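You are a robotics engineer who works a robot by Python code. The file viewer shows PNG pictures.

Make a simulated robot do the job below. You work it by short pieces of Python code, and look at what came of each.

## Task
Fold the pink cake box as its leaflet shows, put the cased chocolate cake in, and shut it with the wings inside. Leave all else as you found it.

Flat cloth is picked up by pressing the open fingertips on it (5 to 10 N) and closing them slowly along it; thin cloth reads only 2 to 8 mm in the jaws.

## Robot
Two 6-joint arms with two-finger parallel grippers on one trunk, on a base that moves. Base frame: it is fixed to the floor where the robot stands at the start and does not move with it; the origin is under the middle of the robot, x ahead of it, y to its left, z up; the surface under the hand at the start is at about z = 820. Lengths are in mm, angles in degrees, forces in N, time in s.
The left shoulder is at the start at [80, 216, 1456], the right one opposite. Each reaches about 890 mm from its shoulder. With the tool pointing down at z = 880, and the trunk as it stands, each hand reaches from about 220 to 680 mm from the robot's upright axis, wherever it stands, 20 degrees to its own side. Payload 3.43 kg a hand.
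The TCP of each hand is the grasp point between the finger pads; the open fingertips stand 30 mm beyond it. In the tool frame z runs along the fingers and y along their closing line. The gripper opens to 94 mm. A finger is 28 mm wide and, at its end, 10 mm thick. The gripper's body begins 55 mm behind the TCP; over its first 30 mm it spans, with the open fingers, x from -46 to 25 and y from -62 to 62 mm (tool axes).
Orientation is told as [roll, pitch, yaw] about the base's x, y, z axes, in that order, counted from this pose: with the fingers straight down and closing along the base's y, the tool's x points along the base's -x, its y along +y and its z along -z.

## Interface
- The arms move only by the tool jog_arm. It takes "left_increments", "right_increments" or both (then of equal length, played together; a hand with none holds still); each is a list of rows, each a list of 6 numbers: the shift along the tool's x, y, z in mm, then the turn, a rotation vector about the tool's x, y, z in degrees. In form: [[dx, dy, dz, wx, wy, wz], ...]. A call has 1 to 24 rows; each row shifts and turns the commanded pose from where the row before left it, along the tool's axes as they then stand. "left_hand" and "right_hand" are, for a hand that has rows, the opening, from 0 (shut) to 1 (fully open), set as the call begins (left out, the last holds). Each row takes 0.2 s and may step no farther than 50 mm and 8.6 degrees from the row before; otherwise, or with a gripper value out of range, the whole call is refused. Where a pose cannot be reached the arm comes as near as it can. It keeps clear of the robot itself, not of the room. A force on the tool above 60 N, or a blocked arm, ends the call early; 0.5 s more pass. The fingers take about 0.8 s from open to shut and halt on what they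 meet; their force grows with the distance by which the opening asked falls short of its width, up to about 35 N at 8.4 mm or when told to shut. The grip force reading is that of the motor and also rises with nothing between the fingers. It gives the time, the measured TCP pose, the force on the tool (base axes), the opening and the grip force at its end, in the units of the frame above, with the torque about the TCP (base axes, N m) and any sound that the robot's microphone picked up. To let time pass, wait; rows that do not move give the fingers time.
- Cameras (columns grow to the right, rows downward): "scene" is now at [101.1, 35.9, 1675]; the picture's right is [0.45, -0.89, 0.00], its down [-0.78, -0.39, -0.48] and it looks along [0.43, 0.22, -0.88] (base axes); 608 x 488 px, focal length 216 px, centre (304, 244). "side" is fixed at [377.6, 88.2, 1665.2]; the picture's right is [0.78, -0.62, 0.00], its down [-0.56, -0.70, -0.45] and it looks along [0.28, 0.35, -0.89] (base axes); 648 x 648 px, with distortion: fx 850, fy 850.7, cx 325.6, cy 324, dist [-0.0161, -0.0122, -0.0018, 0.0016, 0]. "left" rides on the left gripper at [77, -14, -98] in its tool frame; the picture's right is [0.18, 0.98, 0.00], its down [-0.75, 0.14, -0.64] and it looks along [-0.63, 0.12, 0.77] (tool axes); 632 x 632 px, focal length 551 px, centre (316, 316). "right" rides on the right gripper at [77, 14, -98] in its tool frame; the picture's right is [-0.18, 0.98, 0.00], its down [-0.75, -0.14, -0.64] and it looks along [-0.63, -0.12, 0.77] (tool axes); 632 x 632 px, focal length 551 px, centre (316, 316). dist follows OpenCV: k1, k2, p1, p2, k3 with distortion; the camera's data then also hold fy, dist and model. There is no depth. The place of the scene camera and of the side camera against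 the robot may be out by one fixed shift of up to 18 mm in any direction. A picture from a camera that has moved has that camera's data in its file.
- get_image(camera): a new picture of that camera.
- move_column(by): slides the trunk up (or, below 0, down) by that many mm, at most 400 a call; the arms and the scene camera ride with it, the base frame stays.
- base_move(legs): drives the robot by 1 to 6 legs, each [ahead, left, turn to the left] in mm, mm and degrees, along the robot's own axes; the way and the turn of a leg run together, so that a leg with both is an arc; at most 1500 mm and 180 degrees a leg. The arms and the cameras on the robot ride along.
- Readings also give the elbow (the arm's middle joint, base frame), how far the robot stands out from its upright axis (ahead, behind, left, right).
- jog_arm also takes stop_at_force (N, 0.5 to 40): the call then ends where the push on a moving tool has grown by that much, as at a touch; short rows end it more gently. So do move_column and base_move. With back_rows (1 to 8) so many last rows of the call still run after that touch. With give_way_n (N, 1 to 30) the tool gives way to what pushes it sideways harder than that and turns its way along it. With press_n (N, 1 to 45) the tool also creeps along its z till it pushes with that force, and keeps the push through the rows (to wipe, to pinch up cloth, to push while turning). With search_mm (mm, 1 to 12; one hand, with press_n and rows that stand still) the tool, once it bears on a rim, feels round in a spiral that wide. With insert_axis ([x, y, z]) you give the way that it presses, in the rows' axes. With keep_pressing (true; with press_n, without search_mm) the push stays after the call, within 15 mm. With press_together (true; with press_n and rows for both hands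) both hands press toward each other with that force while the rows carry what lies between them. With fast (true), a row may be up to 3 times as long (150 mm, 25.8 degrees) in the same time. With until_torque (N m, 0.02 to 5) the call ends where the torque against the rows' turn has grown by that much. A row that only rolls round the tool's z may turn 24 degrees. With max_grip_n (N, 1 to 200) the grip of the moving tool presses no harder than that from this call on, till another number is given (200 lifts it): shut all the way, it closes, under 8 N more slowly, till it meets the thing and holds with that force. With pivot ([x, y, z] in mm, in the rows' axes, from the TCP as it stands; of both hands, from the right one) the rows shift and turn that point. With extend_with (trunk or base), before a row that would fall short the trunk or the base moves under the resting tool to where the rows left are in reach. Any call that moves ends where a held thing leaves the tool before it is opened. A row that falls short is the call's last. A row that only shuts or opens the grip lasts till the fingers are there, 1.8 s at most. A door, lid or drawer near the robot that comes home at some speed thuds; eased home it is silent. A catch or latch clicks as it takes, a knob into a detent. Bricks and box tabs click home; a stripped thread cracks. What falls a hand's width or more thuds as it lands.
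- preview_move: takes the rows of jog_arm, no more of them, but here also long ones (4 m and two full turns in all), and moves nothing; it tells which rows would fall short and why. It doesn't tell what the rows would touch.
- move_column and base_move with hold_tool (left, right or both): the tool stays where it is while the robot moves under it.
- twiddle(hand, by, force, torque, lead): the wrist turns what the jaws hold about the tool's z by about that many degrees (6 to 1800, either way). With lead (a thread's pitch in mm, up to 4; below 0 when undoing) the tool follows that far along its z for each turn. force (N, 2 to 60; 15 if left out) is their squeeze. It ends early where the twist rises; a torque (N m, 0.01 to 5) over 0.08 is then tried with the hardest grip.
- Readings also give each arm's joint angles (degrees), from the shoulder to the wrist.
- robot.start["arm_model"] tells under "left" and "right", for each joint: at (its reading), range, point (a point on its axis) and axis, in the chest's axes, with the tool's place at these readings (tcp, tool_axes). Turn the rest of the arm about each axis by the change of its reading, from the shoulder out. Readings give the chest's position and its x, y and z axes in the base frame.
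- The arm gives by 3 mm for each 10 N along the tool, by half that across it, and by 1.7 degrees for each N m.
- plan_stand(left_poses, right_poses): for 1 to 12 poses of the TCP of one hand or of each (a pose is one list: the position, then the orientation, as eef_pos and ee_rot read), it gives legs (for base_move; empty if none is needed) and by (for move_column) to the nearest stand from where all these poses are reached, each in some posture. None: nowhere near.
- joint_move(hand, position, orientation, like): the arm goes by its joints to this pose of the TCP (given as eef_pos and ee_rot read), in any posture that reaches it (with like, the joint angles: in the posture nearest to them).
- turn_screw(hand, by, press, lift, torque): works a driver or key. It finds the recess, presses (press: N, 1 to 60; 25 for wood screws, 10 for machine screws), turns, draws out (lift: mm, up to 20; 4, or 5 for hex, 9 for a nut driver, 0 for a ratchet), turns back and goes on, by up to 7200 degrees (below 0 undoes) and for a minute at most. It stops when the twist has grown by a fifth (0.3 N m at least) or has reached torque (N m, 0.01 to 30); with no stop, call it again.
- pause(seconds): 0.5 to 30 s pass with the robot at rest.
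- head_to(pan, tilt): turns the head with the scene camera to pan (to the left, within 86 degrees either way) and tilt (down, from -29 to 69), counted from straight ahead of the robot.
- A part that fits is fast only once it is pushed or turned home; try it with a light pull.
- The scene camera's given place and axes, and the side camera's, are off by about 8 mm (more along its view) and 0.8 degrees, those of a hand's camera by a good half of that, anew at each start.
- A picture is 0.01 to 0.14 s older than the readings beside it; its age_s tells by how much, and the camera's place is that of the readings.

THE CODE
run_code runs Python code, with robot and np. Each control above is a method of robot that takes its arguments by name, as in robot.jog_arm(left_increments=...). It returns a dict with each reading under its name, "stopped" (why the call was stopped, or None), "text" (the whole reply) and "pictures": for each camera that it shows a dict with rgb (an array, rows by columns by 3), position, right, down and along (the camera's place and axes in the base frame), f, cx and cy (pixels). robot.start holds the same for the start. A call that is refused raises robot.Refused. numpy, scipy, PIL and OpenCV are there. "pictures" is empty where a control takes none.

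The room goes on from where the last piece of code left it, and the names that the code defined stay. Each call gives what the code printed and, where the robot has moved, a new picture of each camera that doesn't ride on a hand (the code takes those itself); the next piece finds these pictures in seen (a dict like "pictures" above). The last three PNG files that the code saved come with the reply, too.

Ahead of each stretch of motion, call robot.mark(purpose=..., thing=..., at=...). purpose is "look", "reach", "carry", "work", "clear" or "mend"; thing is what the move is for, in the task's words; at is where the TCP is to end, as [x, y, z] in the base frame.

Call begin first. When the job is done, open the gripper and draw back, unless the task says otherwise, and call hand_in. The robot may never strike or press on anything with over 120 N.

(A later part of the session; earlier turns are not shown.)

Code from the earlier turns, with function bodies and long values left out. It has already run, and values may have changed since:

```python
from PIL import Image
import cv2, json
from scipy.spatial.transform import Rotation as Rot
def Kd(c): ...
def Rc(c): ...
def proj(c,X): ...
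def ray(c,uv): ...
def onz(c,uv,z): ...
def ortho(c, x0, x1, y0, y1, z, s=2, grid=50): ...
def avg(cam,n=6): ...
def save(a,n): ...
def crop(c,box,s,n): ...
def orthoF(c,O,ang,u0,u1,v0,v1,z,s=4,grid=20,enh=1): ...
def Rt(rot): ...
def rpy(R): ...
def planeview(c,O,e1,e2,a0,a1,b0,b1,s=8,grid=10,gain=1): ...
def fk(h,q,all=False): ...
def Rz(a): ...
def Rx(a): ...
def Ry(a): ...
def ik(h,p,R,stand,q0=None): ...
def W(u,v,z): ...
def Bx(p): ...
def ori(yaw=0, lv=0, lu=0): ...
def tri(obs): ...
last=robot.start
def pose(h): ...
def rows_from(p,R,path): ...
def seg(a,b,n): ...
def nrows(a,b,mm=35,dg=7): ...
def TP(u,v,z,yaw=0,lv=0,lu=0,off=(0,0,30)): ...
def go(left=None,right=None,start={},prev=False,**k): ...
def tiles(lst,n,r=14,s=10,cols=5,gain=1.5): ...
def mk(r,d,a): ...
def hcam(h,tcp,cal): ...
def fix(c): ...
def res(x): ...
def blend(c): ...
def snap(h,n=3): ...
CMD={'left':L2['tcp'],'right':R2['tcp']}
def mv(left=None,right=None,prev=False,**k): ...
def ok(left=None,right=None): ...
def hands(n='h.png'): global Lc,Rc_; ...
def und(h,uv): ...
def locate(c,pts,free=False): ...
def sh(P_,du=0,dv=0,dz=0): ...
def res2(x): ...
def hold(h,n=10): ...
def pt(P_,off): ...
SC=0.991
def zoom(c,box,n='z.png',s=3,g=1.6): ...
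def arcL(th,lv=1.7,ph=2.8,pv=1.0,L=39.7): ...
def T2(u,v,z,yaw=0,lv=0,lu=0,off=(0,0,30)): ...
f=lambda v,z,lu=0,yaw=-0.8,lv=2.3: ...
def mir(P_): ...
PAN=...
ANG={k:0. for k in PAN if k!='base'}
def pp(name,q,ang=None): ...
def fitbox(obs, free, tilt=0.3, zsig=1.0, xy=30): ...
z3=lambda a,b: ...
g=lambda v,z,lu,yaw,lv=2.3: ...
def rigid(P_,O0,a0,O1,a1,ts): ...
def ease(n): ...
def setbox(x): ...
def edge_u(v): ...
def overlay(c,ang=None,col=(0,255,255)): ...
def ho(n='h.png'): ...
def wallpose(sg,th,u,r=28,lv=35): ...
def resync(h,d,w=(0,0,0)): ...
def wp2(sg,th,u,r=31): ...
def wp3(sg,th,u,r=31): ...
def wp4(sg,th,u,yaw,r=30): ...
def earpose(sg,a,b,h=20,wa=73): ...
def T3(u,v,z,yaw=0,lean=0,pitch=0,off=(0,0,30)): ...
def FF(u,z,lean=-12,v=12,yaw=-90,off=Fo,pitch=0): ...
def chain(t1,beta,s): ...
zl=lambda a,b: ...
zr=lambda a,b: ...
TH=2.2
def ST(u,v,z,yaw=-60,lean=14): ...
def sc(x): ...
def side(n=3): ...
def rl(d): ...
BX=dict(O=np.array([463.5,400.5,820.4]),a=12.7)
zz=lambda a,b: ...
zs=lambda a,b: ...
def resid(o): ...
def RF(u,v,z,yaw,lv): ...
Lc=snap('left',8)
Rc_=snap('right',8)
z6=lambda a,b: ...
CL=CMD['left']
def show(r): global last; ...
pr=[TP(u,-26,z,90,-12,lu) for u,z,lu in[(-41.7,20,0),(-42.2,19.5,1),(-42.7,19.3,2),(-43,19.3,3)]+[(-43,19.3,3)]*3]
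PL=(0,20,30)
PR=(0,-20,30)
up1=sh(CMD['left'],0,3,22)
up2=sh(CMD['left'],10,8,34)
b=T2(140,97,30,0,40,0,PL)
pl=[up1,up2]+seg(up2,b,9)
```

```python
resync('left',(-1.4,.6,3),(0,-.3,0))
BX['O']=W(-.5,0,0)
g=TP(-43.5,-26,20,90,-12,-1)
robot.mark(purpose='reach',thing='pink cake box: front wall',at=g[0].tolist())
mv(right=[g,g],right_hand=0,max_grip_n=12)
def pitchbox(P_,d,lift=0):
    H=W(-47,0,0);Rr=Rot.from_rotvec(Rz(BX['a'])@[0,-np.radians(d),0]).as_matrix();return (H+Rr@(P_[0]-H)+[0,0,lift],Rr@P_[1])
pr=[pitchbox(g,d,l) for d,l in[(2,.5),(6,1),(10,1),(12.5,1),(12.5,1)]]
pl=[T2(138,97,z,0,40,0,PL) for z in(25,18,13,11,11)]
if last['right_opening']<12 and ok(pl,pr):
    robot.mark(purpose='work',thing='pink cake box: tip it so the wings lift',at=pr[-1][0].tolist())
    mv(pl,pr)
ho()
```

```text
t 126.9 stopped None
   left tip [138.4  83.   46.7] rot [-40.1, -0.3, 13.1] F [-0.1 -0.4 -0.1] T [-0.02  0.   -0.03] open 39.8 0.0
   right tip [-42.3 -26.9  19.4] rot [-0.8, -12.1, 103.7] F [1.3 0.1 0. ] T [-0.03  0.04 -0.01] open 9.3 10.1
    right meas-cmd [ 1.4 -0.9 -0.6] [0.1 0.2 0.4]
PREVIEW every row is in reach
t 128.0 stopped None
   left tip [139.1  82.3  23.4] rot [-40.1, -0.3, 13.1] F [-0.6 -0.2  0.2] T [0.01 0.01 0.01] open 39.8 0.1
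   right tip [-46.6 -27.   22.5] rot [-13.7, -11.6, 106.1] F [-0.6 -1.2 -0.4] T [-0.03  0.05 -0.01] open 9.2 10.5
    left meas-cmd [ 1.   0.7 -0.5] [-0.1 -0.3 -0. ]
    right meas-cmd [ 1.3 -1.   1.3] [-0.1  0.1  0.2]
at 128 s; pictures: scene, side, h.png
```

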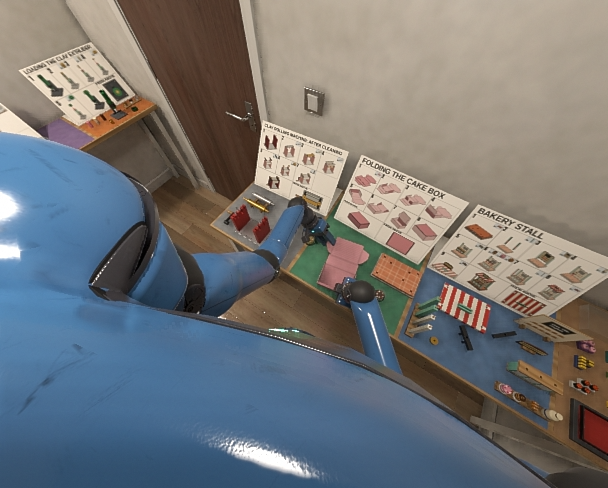

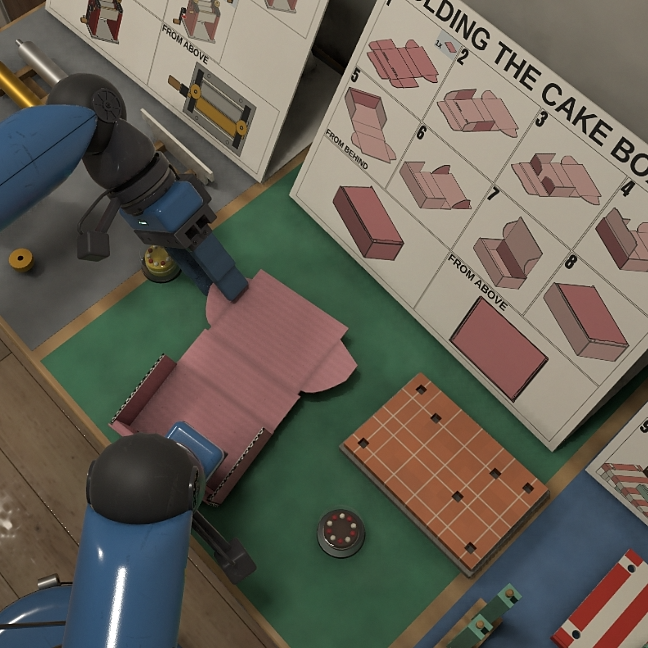

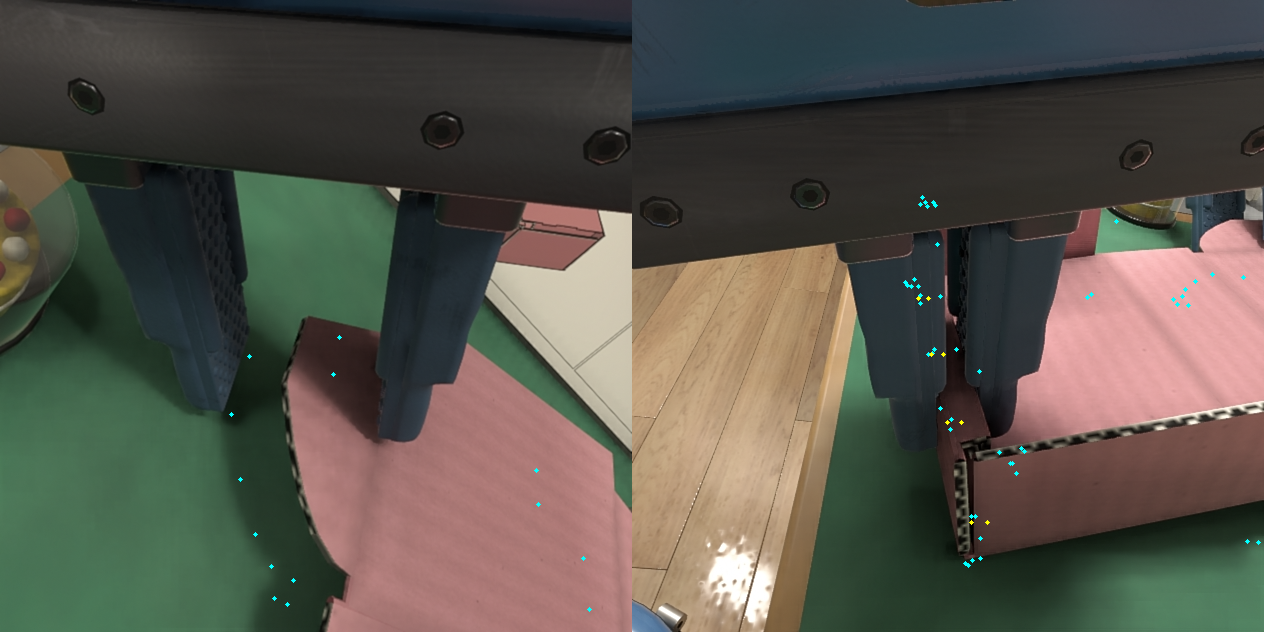

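```python
pl=[T2(138,v,z,0,lv,0,PL) for v,z,lv in[(92,14.5,43),(84,17,46),(80,17,47)]+[(80,17,47)]*4]
pr=[pitchbox(g,d,l) for d,l in[(12.5,1),(12,1),(10.5,1),(8,1),(5,.7),(2,.3),(0,0)]]
if ok(pl,pr):
    robot.mark(purpose='reach',thing='pink cake box: left wing',at=pl[-1][0].tolist())
    mv(pl,pr)
    a=TP(-42,-28,58,88,-14,0);m=TP(25,-80,66,45,-28,0);b=T2(138,-98,42,0,-44,0,PR)
    pr=[g,g,TP(-43.5,-26,36,90,-12,-1),a]+seg(a,m,6)+seg(m,b,7)
    if ok(right=pr):
        robot.mark(purpose='reach',thing='pink cake box: right wing',at=b[0].tolist())
        mv(right=pr,right_hand=40/94,max_grip_n=200)
ANG.update(back=12,lid=5,gl=5,wl=88,wr=88);ho()
```

```text
PREVIEW every row is in reach
t 129.7 stopped None
   left tip [139.3  66.   30.2] rot [-46.6, 0.0, 13.3] F [-0.7 -0.8 -0.4] T [0.   0.01 0.01] open 39.8 0.1
   right tip [-42.3 -26.8  20.1] rot [-1.3, -12.1, 103.3] F [ 0.7 -0.1  0.3] T [ 0.05 -0.06 -0.04] open 9.2 9.8
    left meas-cmd [ 1.3 -0.5 -1.3] [0.4 0.  0.2]
    right meas-cmd [ 1.1 -0.8  0.1] [ 0.1 -0.3 -0.1]
PREVIEW every row is in reach
t 134.1 stopped None
   left tip [139.2  66.   30.6] rot [-46.6, 0.0, 13.3] F [-0.1 -0.3  0.5] T [-0.01 -0.01  0.  ] open 39.8 0.1
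   right tip [139.2 -83.9  56.7] rot [43.9, 0.2, 13.3] F [ 0.8  0.4 -0.1] T [0. 0. 0.] open 39.9 0.2
    right meas-cmd [ 1.3 -0.2  0.8] [-0.1  0.2  0.2]
at 134 s; pictures: scene, side, h.png
```

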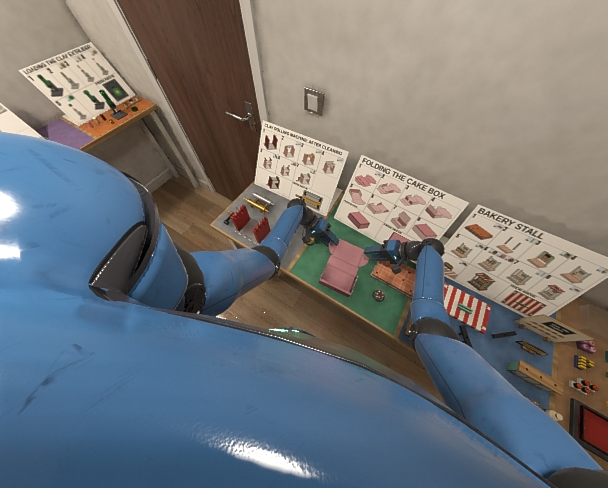

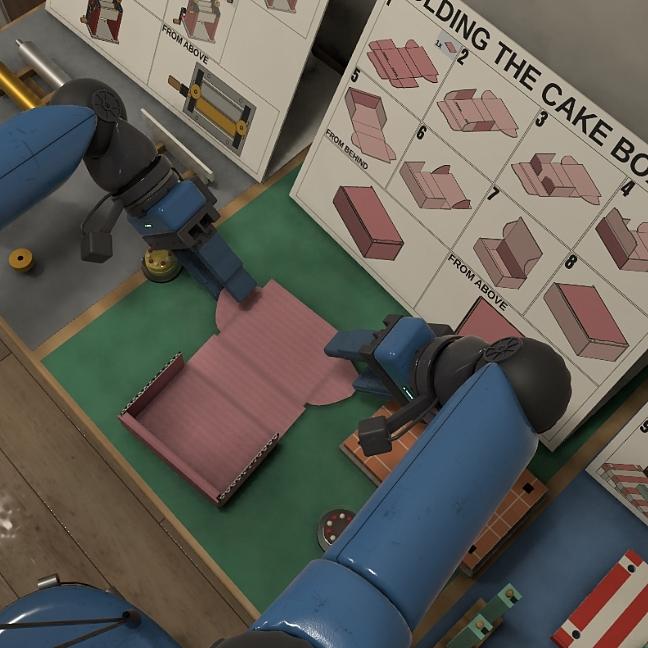

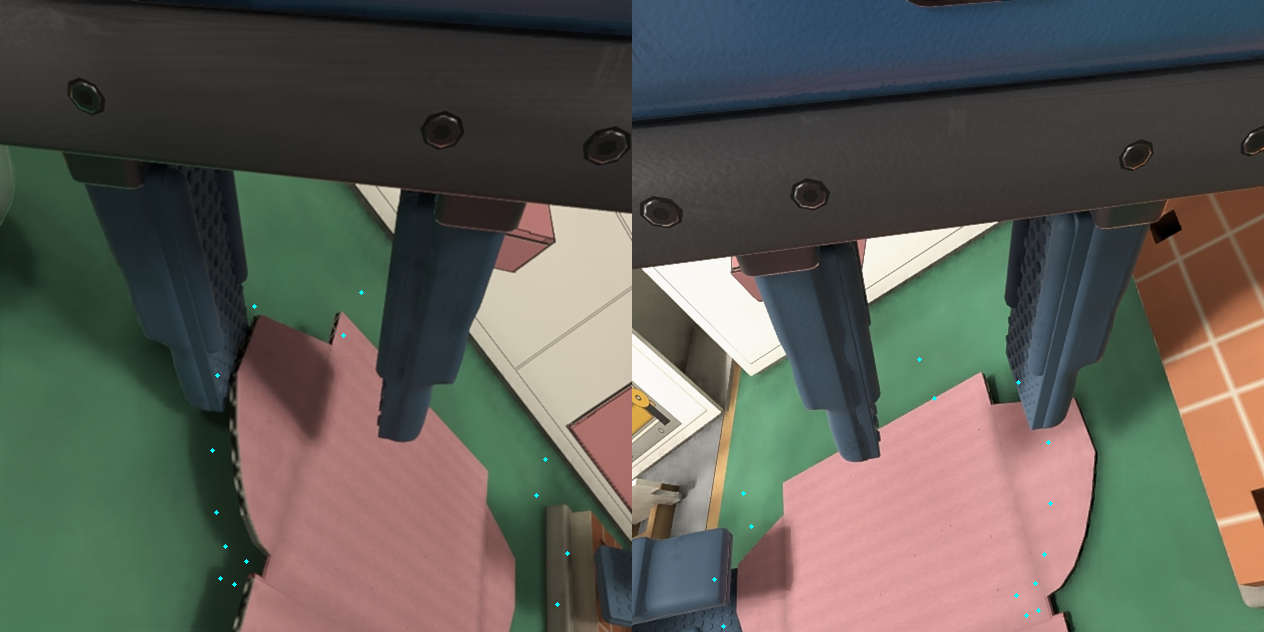

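```python
Sd=side()
o=[(Lc,'lid',(181,60.5),(342,311)),(Lc,'lid',(181,-60.5),(488,469)),(Lc,'gl',(153,92.5),(259,317)),(Lc,'gr',(153,-92.5),(515,558)),(Lc,'back',(91,65),(256,573)),(Lc,'lid',(165,60.5),(333,344)),
(Rc_,'lid',(181,-60.5),(981,372)),(Rc_,'lid',(181,60.5),(784,482)),(Rc_,'gr',(132,-92.5),(1095,453)),(Rc_,'gl',(153,92.5),(739,567)),(Rc_,'back',(91,-65),(1064,612)),
(Sd,'wl',(43,105),(180,352)),(Sd,'wr',(43,-105),(277,434)),(Sd,'front',(-87,66,0),(118,417))]
fr=['back','lid','gl','gr'];ANG.update(back=5,lid=2);x=fitbox(o,fr,tilt=.3,zsig=1);ANG.update(zip(fr,x[6:]));setbox(x);resid(o)
for n,q in[('gl',(142,92.5,0)),('gr',(142,-92.5,0)),('lid',(142,0,0))]:print(n,(pp(n,q)+[0,0,x[2]]).round(1))
print(pt(Lc['tcp'],PL),pt(CMD['left'],PL),pt(Rc_['tcp'],PR),pt(CMD['right'],PR))
for uv in[(1137,287),(1237,585)]: print('plate',Bx(onz(fix(Rc_),und('right',uv),836)).round(1))
print(tri([(fix(Rc_),und('right',(1237,585))),(Sd,(342,443))]))
save(np.hstack([overlay(Lc),overlay(Rc_)]),'h.png')
```

```text
pose [-0.1  -1.32  1.25 -1.54  4.76 -0.1 ] {'back': np.float64(11.8), 'lid': np.float64(-10.2), 'gl': np.float64(3.0), 'gr': np.float64(-7.4)} rms 3.76
{'O': array([465.99498264, 397.74000763, 820.4       ]), 'a': np.float64(11.576799154005082)}
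lid (181, 60.5) [20. -4.]
lid (181, -60.5) [-12.  -0.]
gl (153, 92.5) [25. -5.]
gr (153, -92.5) [-12.  -1.]
back (91, 65) [23. -3.]
lid (165, 60.5) [21. -7.]
lid (181, -60.5) [9. 7.]
lid (181, 60.5) [-10.  -2.]
gr (132, -92.5) [9. 6.]
gl (153, 92.5) [-15.   3.]
back (91, -65) [14. -1.]
wl (43, 105) [-0.  3.]
wr (43, -105) [-3. -3.]
front (-87, 66, 0) [-1. -1.]
gl [139.7  91.7  13.5]
gr [139.9 -91.3   7.8]
lid [139.8   0.   11.9]
[137.28095178  85.55522892  16.08948418] [135.8691349  84.9922994  17.       ] [140.9765386  -92.17564821  42.3909149 ] [140.63765548 -92.94381613  42.        ]
plate [ 166.3 -129.8   15.6]
plate [  80.7 -118.8   15.6]
(array([568.4, 295.1, 844.3]), [array([0.6, 0.2]), array([0. , 0.1])])
at 134 s; pictures: h.png
```

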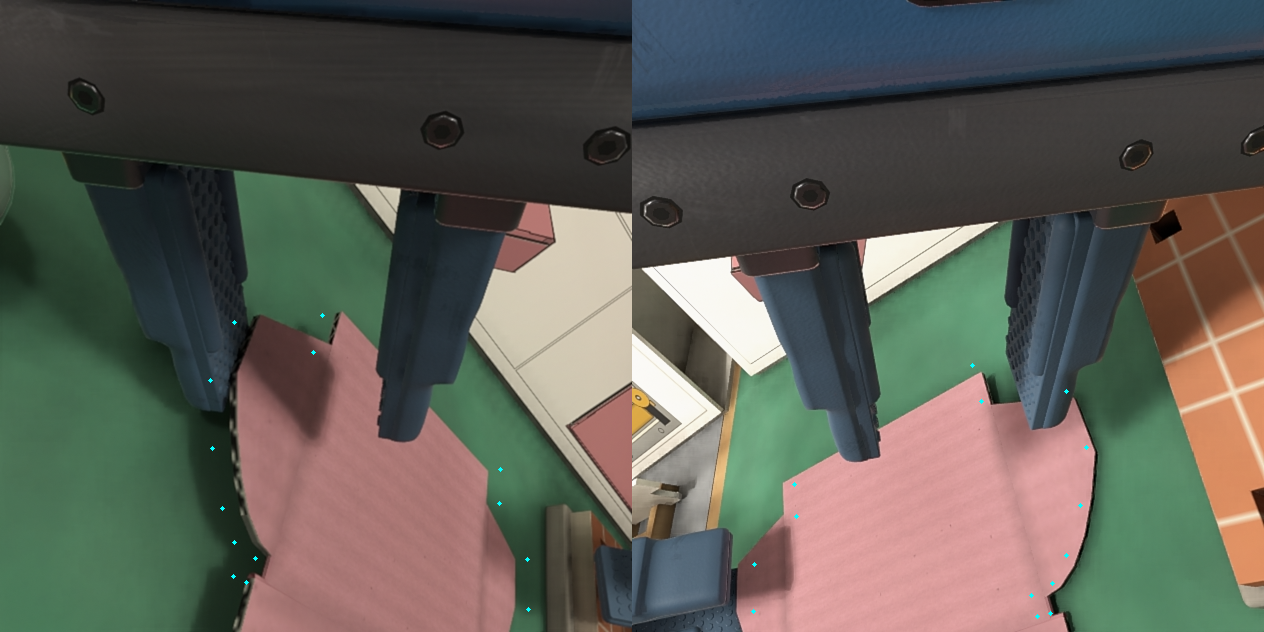

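```python
ANG.update(back=3,lid=0,gl=0,gr=0);x=fitbox(o,fr,tilt=10,zsig=10);ANG.update(zip(fr,x[6:]))
Rb=Rz(x[3])@Rx(x[4])@Ry(x[5])
for n,q in[('gl',(142,92.5,0)),('gr',(153,-92.5,0)),('gr',(132,-92.5,0)),('lid',(181,-60,0)),('base',(45,-65,0)),('base',(-45,-65,0)),('base',(-45,65,0)),('base',(45,65,0))]:print(n,q,(Rb@pp(n,q)+x[:3]).round(1))
```

```text
pose [-0.98 -0.68  9.78  0.24  6.87 -1.49] {'back': np.float64(-3.7), 'lid': np.float64(4.5), 'gl': np.float64(-1.1), 'gr': np.float64(0.5)} rms 1.69
gl (142, 92.5, 0) [139.3  90.8  21.6]
gr (153, -92.5, 0) [150.9 -91.3   0.9]
gr (132, -92.5, 0) [130.1 -91.3   0.1]
lid (181, -60, 0) [178.5 -59.3   5.6]
base (45, -65, 0) [ 43.9 -64.6   3.2]
base (-45, -65, 0) [-45.3 -64.7   0.9]
base (-45, 65, 0) [-45.8  63.2  16.3]
base (45, 65, 0) [43.3 63.3 18.6]
at 134 s; pictures: none, as the robot has not moved
```

```python
setbox(x);ANG.update(back=0,lid=0,gl=0,gr=0)
resync('left',(1.2,0,-.8));resync('right',(.8,0,.5))
RC=(0,-30,30)
pr=[T2(138,v,z,0,lv,0,RC) for v,z,lv in[(-80,30,-42),(-58,22,-40),(-48,13,-38),(-48,7,-38),(-48,3,-38),(-48,-.3,-38),(-48,-.3,-38),(-48,-.3,-38)]]
pl=[T2(138,v,z,0,47,0,PL) for v,z in[(85.5,16.2),(85.5,16.2),(85,16.2),(84,16),(81.5,15.5),(79,15.5),(79,15.5),(79,15.5)]]
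if ok(pl,pr):
    robot.mark(purpose='work',thing='pink cake box: fold the left wing up',at=pl[-1][0].tolist())
    mv(pl,pr)
ANG.update(gl=38);ho()
```

```text
{'O': array([465.16804694, 396.88103816, 820.4       ]), 'a': np.float64(11.81310862116701)}
PREVIEW every row is in reach
t 135.8 stopped None
   left tip [139.   65.7  30.3] rot [-46.7, -0.2, 12.0] F [-0.1  3.6 -0.7] T [0.13 0.01 0.02] open 39.9 1.9
   right tip [139.6 -24.9  22.6] rot [37.9, 0.1, 12.0] F [-2.  -3.1 10.4] T [-0.17  0.14 -0.04] open 39.4 0.0
    left meas-cmd [0.9 0.2 0.3] [ 0.3 -0.2  0.2]
    right meas-cmd [ 1.7 -0.5  4.5] [-0.1  0.1  0.2]
at 136 s; pictures: scene, side, h.png
```

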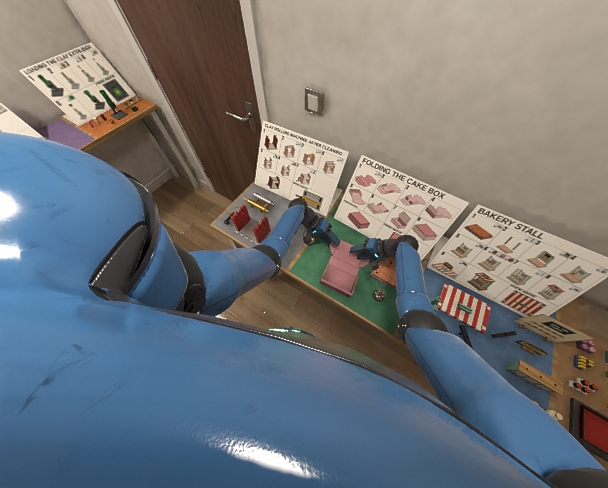

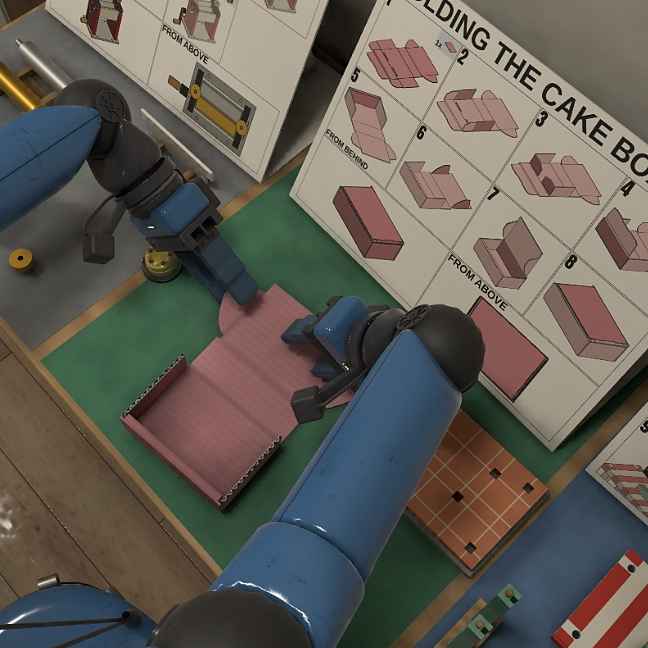

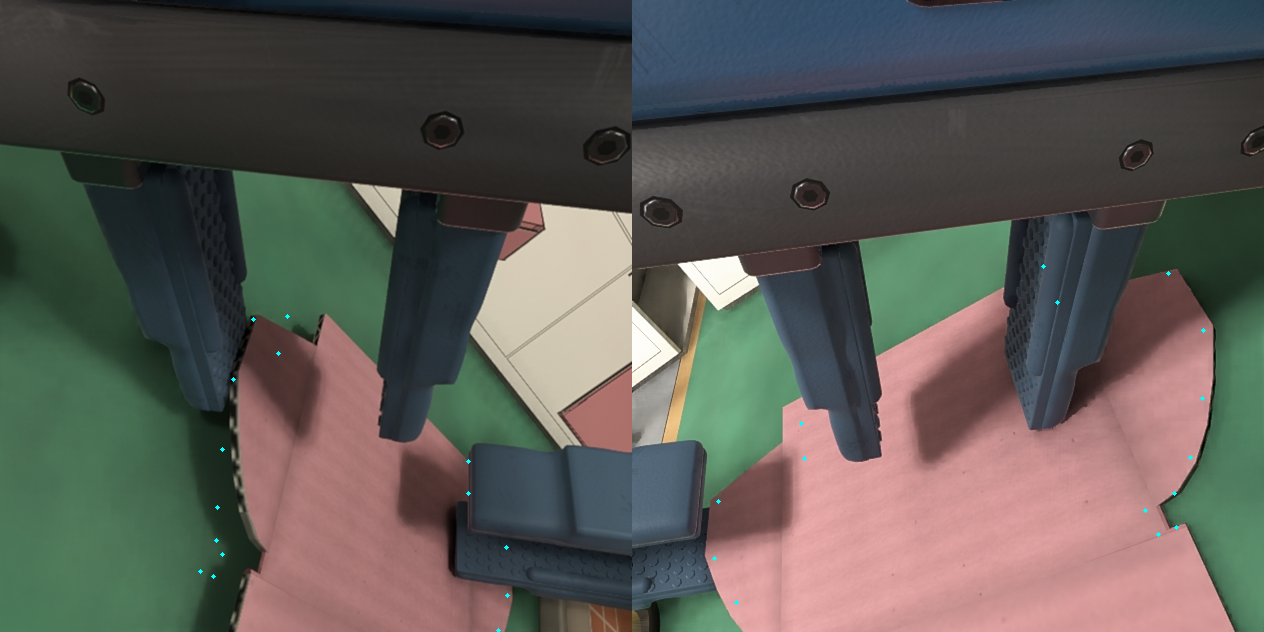

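```python
Sd=side()
o=[(Lc,'lid',(181,60.5),(325,313)),(Lc,'gl',(153,92.5),(255,315)),(Lc,'back',(91,65),(250,568)),(Lc,'lid',(165,60.5),(318,344)),
(Rc_,'lid',(181,60.5),(783,407)),(Rc_,'gr',(132,-92.5),(1212,322)),(Rc_,'gr',(153,-92.5),(1177,268)),(Rc_,'gl',(153,92.5),(709,501)),(Rc_,'back',(91,-65),(1184,523)),
(Sd,'wl',(43,105),(184,354)),(Sd,'wr',(43,-105),(281,436)),(Sd,'front',(-87,66,0),(121,418))]
ANG.update(gl=10);x=fitbox(o,fr,tilt=10,zsig=10);ANG.update(zip(fr,x[6:]))
Rb=Rz(x[3])@Rx(x[4])@Ry(x[5])
for n,q in[('gl',(142,92.5,0)),('lid',(142,60.5,1)),('lid',(142,-60.5,1)),('gr',(142,-92.5,0))]:print(n,q,(Rb@pp(n,q)+x[:3]).round(1))
print(pt(Lc['tcp'],PL),pt(Rc_['tcp'],RC))
```

```text
pose [ 0.25 -2.08  4.6  -0.46  6.01  0.97] {'back': np.float64(7.6), 'lid': np.float64(-7.6), 'gl': np.float64(7.8), 'gr': np.float64(6.3)} rms 1.86
gl (142, 92.5, 0) [141.4  87.   22.1]
lid (142, 60.5, 1) [141.1  55.9  15.5]
lid (142, -60.5, 1) [140.2 -63.3   2.9]
gr (142, -92.5, 0) [140.  -95.    2.1]
[138.32862811  80.72562096  16.63165234] [138.87364401 -48.34473826   4.11285663]
at 136 s; pictures: none, as the robot has not moved
```

```python
setbox(x)
RC0=(0,-10,30)
pr=[T2(138,-44,12,0,-37,0,RC),T2(138,-30,16,0,-35,0,RC),T2(138,-22,16,0,-33,0,RC),T2(138,-4,22,0,-32,0,RC0),T2(138,-2,14,0,-32,0,RC0)]
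p2=[T2(138,v,z,0,-32,0,RC0) for v,z in[(-2,10),(-1.5,7),(-1,4),(-1,1.5),(-1,-.5),(-1,-.5),(-1,-.5)]]
pl=[T2(138,v,16.5,0,47,0,PL) for v in(83,82,80,78,77.5,77.5,77.5)]
if ok(right=pr):
    robot.mark(purpose='work',thing='pink cake box: fold the left wing up',at=p2[-1][0].tolist())
    mv(right=pr,right_hand=0)
    if ok(pl,p2): mv(pl,p2)
ANG.update(back=0,lid=0,gr=0,gl=40);ho()
```

```text
{'O': array([465.8419732 , 394.89309423, 820.4       ]), 'a': np.float64(11.357073776795652)}
PREVIEW every row is in reach
t 137.3 stopped None
   left tip [138.   67.8  29.9] rot [-46.9, -0.2, 12.0] F [ 0.  -0.4 -0.3] T [-0.   -0.01  0.01] open 39.8 0.0
   right tip [137.9   4.9  18.7] rot [32.2, 0.1, 11.5] F [-1.  -0.1  0.4] T [-0.04  0.02  0.02] open 0.1 24.9
    right meas-cmd [-0.  -1.7 -0.6] [0.2 0.1 0.1]
PREVIEW every row is in reach
t 138.7 stopped None
   left tip [137.6  65.7  32.8] rot [-46.6, -0.2, 11.5] F [ 1.   2.7 -1.6] T [ 0.09 -0.07  0.02] open 40.1 1.4
   right tip [138.3   5.9   6.7] rot [32.2, 0.1, 11.5] F [-2.  -2.2  6.9] T [-0.04  0.08  0.04] open 0.1 24.5
    left meas-cmd [-0.5  1.6  1.8] [ 0.4 -0.2  0.1]
    right meas-cmd [ 0.4 -1.6  1.9] [0.2 0.1 0.1]
at 139 s; pictures: scene, side, h.png
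```

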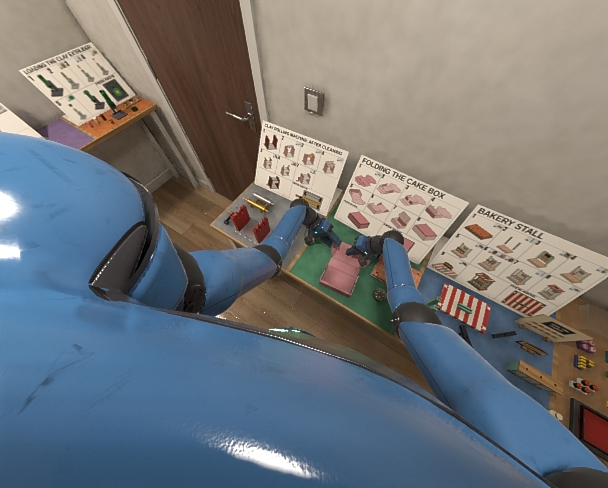

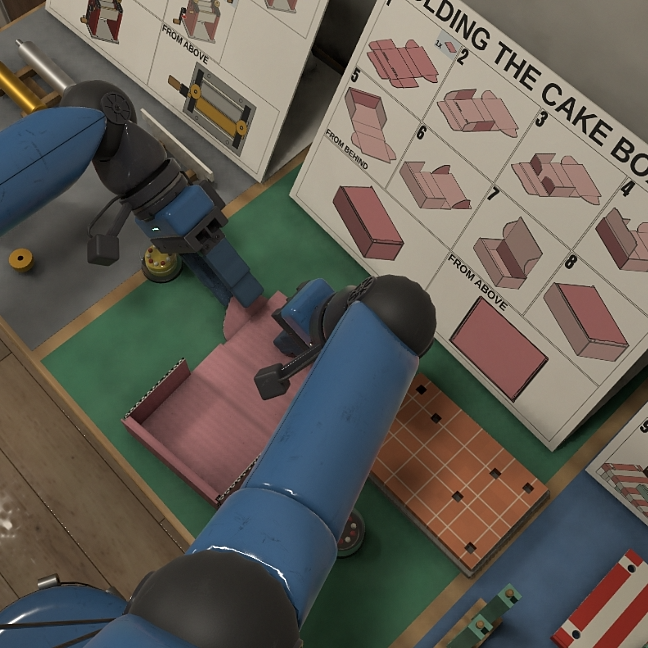

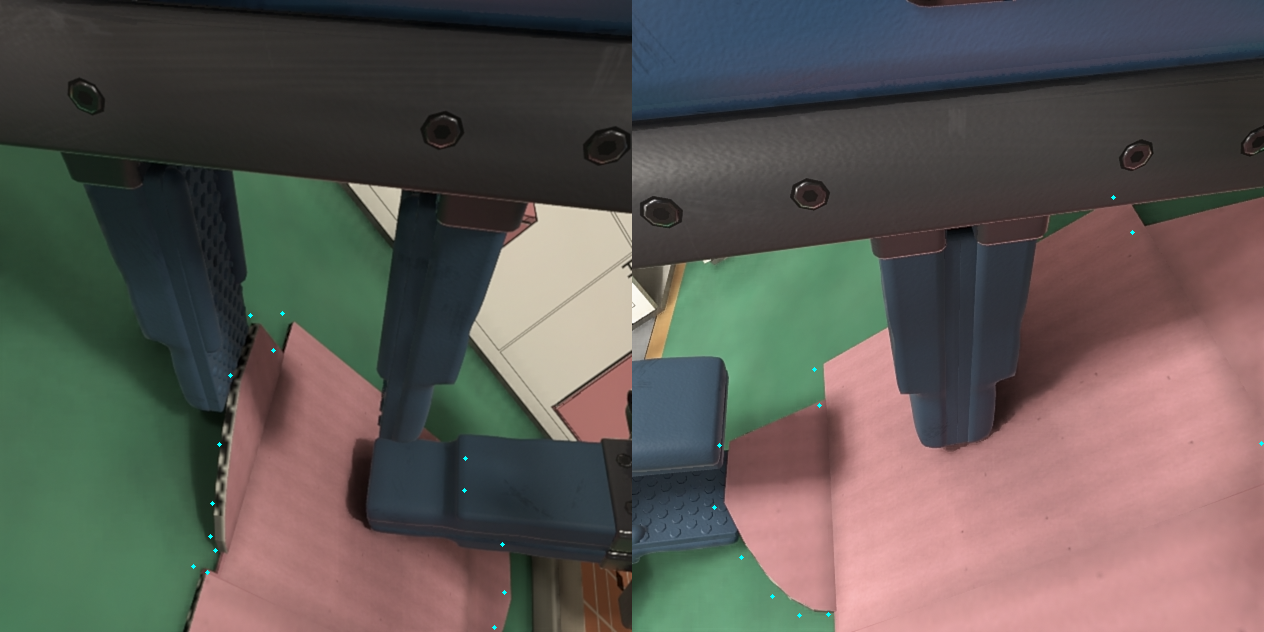

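```python
print(BX, ANG)
ho()
```

```text
{'O': array([465.8419732 , 394.89309423, 820.4       ]), 'a': np.float64(11.357073776795652)} {'wl': 88, 'wr': 88, 'el': 88, 'er': 88, 'front': 90, 'strip': 90, 'inner': 90, 'back': 0, 'lid': 0, 'gl': 40, 'gr': 0}
at 139 s; pictures: h.png
```

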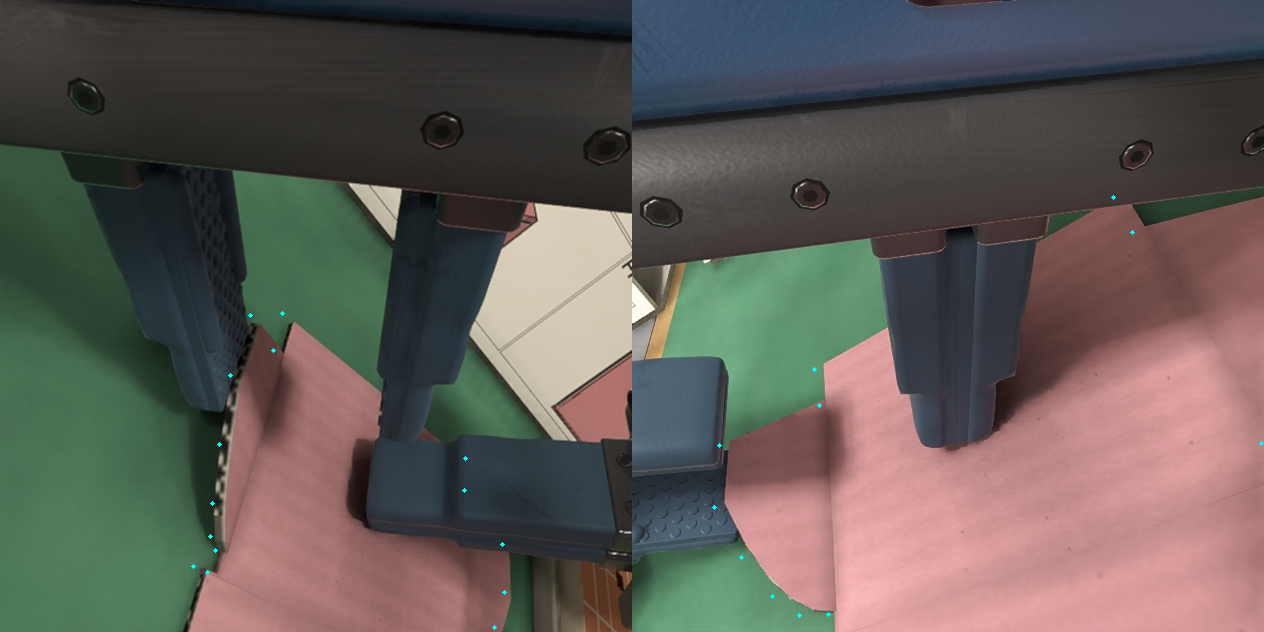

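```python
print(SC,TH)
for k,v in PAN.items(): print(k,v)
S=side()
save(np.array(Image.fromarray(overlay(S)).resize((1296,1296),Image.LANCZOS)),'s.png')
c=robot.get_image(camera='scene')['pictures']['scene']
Image.fromarray(c['rgb']).resize((1216,976),Image.LANCZOS).save('sc.png')
```

```text
0.991 2.2
base (None, None, None, [(45.5, 65), (45.5, -65), (-45.5, -65), (-45.5, 65)])
wl ('base', (0, 65), (1, 0, 0), [(43, 65), (43, 105), (-43, 105), (-43, 65)])
wr ('base', (0, -65), (-1, 0, 0), [(43, -65), (43, -105), (-43, -105), (-43, -65)])
el ('wl', (-43, 0), (0, 1, 0), [(-43, 68), (-43, 103), (-75, 103), (-94.5, 93.5), (-94.5, 68)])
er ('wr', (-43, 0), (0, 1, 0), [(-43, -68), (-43, -103), (-75, -103), (-94.5, -93.5), (-94.5, -68)])
front ('base', (-45.5, 0), (0, 1, 0), [(-45.5, 65), (-87, 66), (-87, -66), (-45.5, -65)])
strip ('front', (-87, 0), (0, 1, 0), [(-87, 62), (-93, 62), (-93, -62), (-87, -62)])
inner ('strip', (-93, 0), (0, 1, 0), [(-93, 62), (-131.5, 59.5), (-131.5, 53), (-134.5, 51), (-134.5, 19), (-131.5, 17.5), (-131.5, -17.5), (-134.5, -19), (-134.5, -51), (-131.5, -53), (-131.5, -59.5), (-93, -62)])
back ('base', (45.5, 0), (0, -1, 0), [(45.5, 65), (91, 65), (91, -65), (45.5, -65)])
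lid ('back', (91, 0), (0, -1, 0), [(91, 60.5), (181, 60.5), (181, -60.5), (91, -60.5)])
gl ('lid', (0, 60.5), (1, 0, 0), [(97, 60), (98, 68), (104, 75), (116, 84), (132, 92.5), (153, 92.5), (165, 60)])
gr ('lid', (0, -60.5), (-1, 0, 0), [(97, -60), (98, -68), (104, -75), (116, -84), (132, -92.5), (153, -92.5), (165, -60)])
at 139 s; pictures: s.png, sc.png
```

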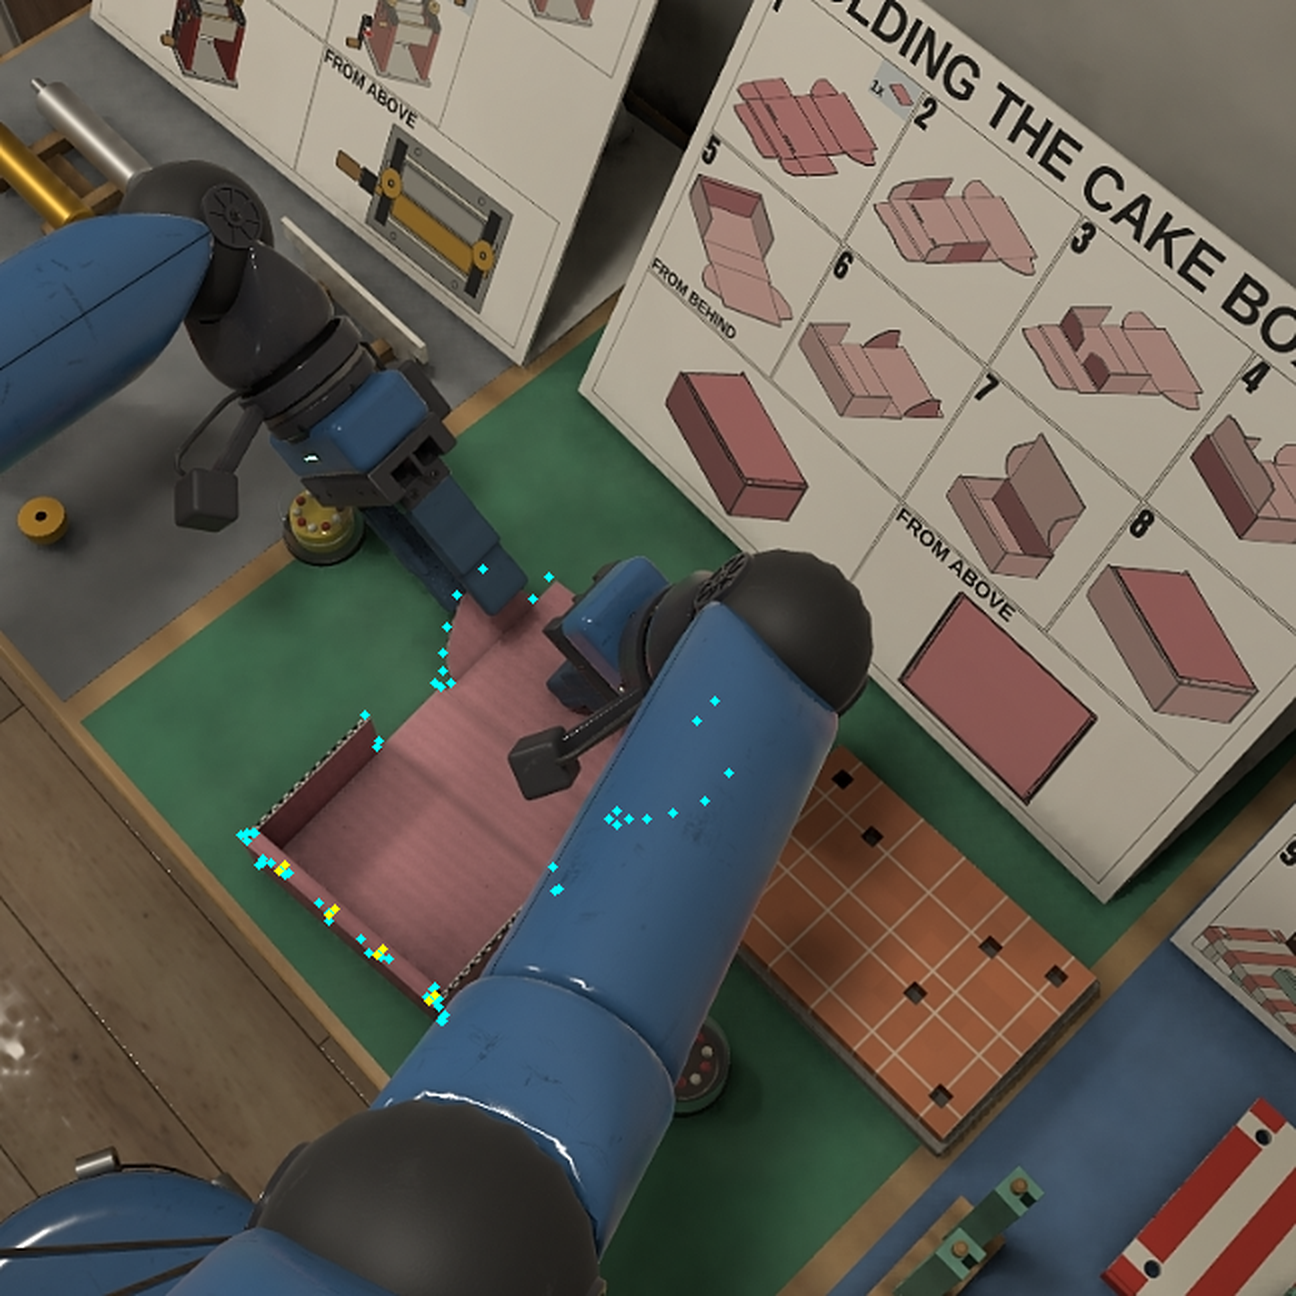

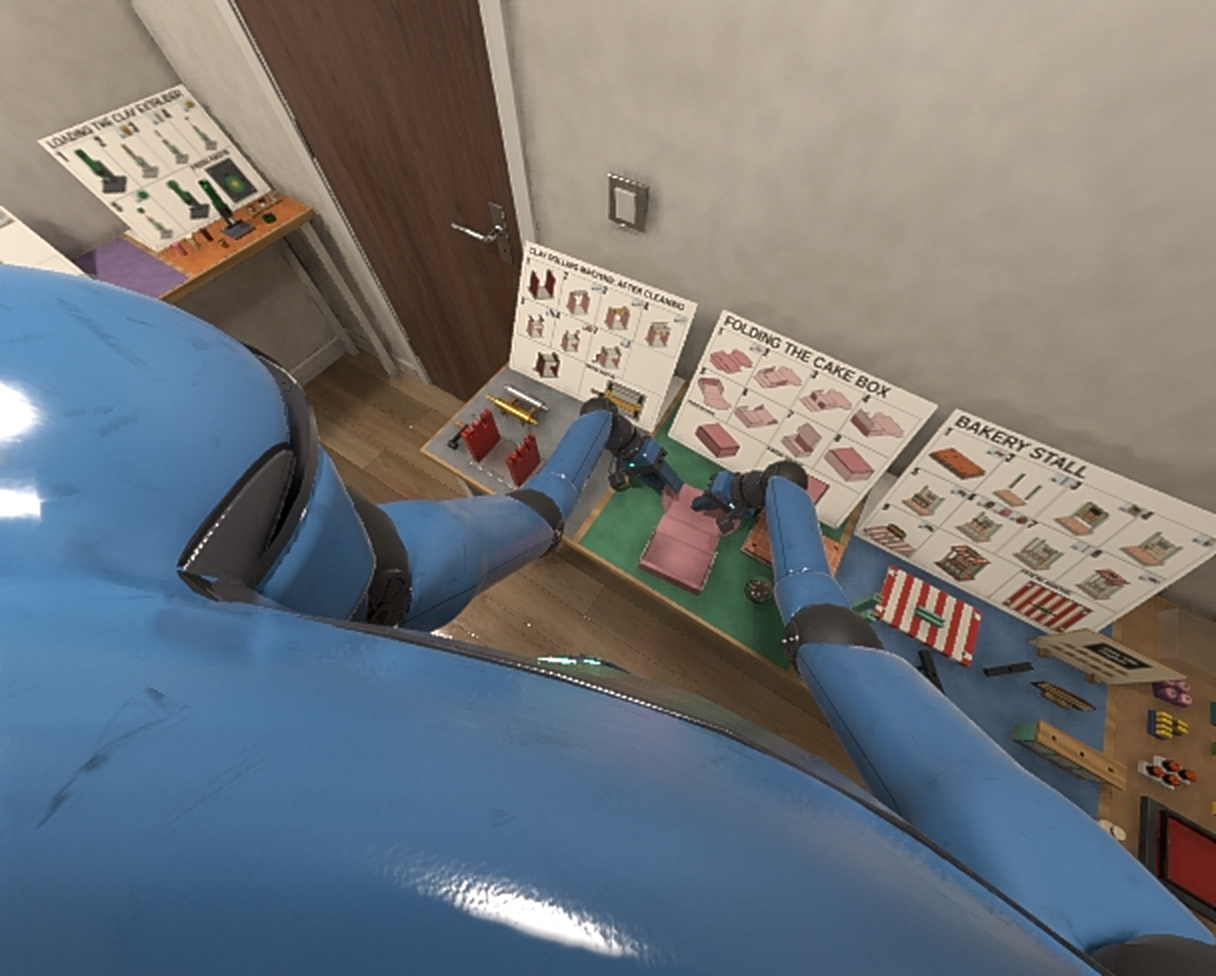

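```python
o=[(Lc,'lid',(181,60.5),(294,323)),(Lc,'back',(91,65),(206,573)),(Lc,'gl',(153,92.5),(260,324)),
(Rc_,'lid',(181,60.5),(824,363)),(Rc_,'lid',(165,60.5),(827,400)),(Rc_,'lid',(165,-60.5),(1143,226)),(Rc_,'lid',(97,60.5),(835,611)),(Rc_,'gl',(153,92.5),(730,440)),(Rc_,'gl',(132,92.5),(725,498)),
(S,'lid',(181,60.5),(278,291)),(S,'wl',(43,105,1.1),(184.5,359))]
x=fitbox(o,['gl'],tilt=.5,zsig=1)
resid(o)
print(pt(pose('left'),PL),pt(pose('right'),RC0))
zoom(Lc,(150,280,400,632),'z.png',3,1.3)
```

```text
pose [ 0.04 -4.25  0.24 -0.03  0.03  0.19] {'gl': np.float64(40.2)} rms 1.78
lid (181, 60.5) [12. 10.]
back (91, 65) [13.  7.]
gl (153, 92.5) [10.  9.]
lid (181, 60.5) [10. -6.]
lid (165, 60.5) [11. -6.]
lid (165, -60.5) [ 9. -5.]
lid (97, 60.5) [11. -4.]
gl (153, 92.5) [11. -5.]
gl (132, 92.5) [11. -9.]
lid (181, 60.5) [-4. -3.]
wl (43, 105, 1.1) [-4. -3.]
[137.61315022  79.39301016  18.25609537] [138.31798407  -2.51775223   1.38548904]
at 139 s; pictures: z.png
```

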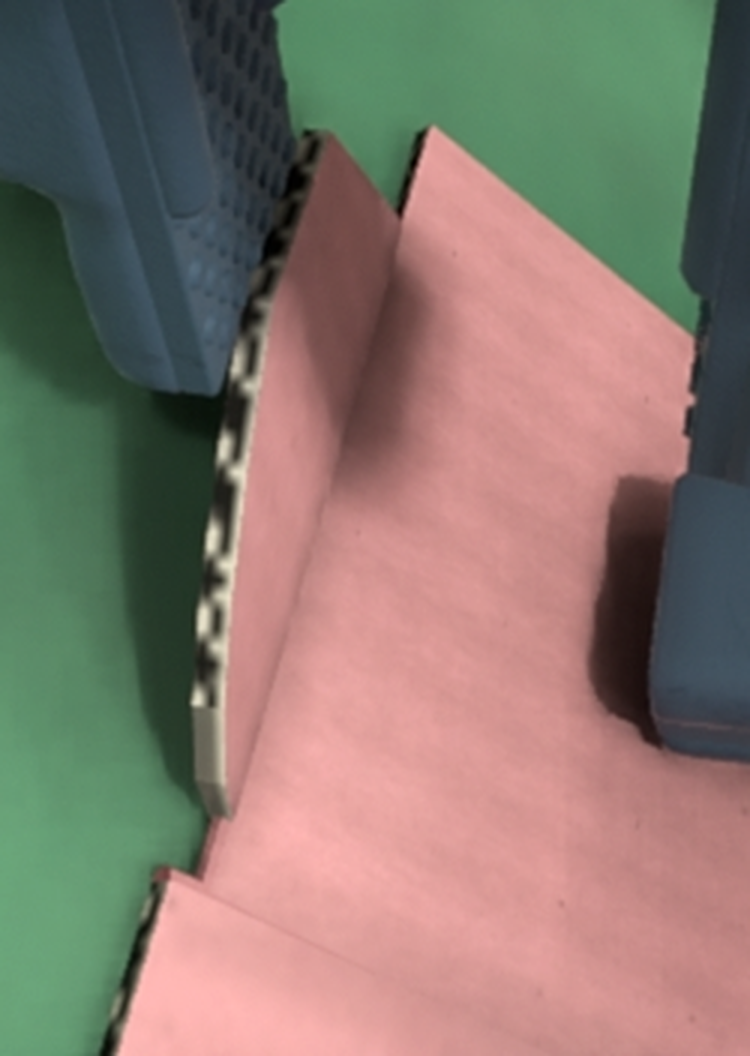

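```python
setbox(x)
p,R=pose('left')
im=np.array(Image.fromarray(np.clip(S['rgb']*1.6,0,255).astype(np.uint8)).crop((80,140,300,360)).resize((1100,1100),Image.LANCZOS))
for yy,col in((62,(255,0,0)),(50,(0,255,255)),(40,(255,255,0))):
    for zz in(-55,-85):
        for xx in(-46,25):
            for s_ in(1,-1):
                q=(proj(S,p+R@[xx,yy*s_,zz])-[80,140]+.5)*5
                cv2.circle(im,(int(q[0]),int(q[1])),4 if zz==-55 else 2,col,-1)
save(im,'z.png')
print(Bx(np.array([549,597,820.])),Bx(np.array([514,229,820.])))
print(pt(CMD['left'],PL),pt(CMD['right'],RC0))
```

```text
{'O': array([466.71266156, 390.73815938, 820.4       ]), 'a': np.float64(11.325388607578567)}
[121.19085193 186.08581454  -0.4       ] [  14.60430204 -167.87506944   -0.4       ]
[137.9193353  81.8213188  16.5      ] [137.96274663   3.32133081  -0.5       ]
at 139 s; pictures: z.png
```

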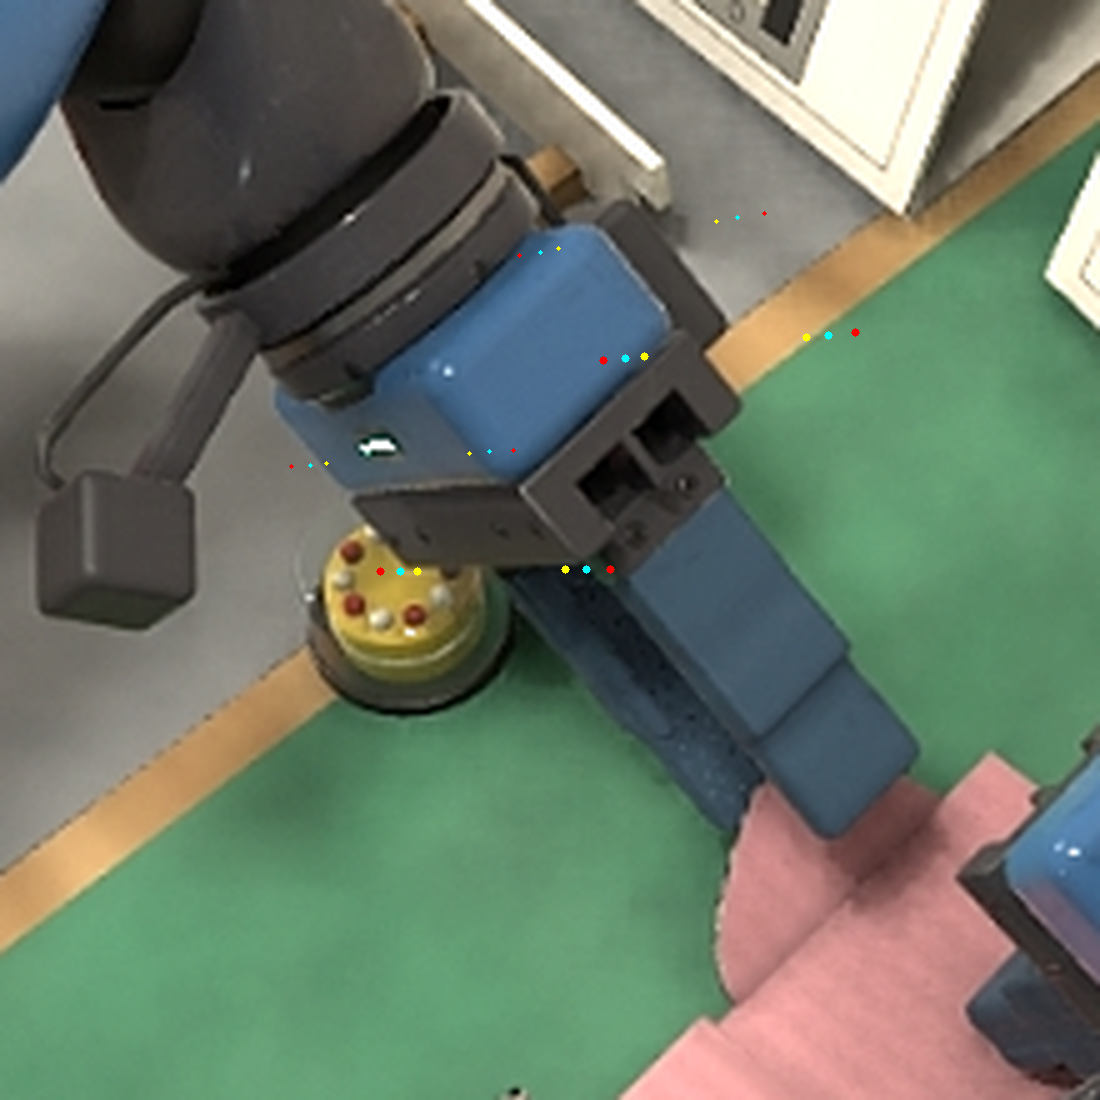

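```python
path=[]
for a,r in zip([43,53,63,73,82,88],[26.7,26.5,26.2,26,25.8,25.6]):
    path.append(T2(138,60+r*np.cos(np.radians(a)),1.1+r*np.sin(np.radians(a)),0,47,0,PL))
robot.mark(purpose='work',thing='left wing of the cake box',at=path[-1][0].tolist())
r=mv(left=path+[path[-1]]*2)
ANG['gl']=88
ho()
```

```text
t 140.4 stopped None
   left tip [138.1  48.   42. ] rot [-46.6, -0.1, 11.4] F [0.1 2.5 0. ] T [ 0.1   0.02 -0.01] open 39.7 1.2
   right tip [138.3  10.3   6.7] rot [32.2, 0.0, 11.5] F [-1.3 -2.7  6.2] T [-0.05  0.03  0.  ] open 0.1 24.1
    left meas-cmd [0.1 0.6 0.8] [ 0.4 -0.1  0.1]
at 140 s; pictures: scene, side, h.png
```

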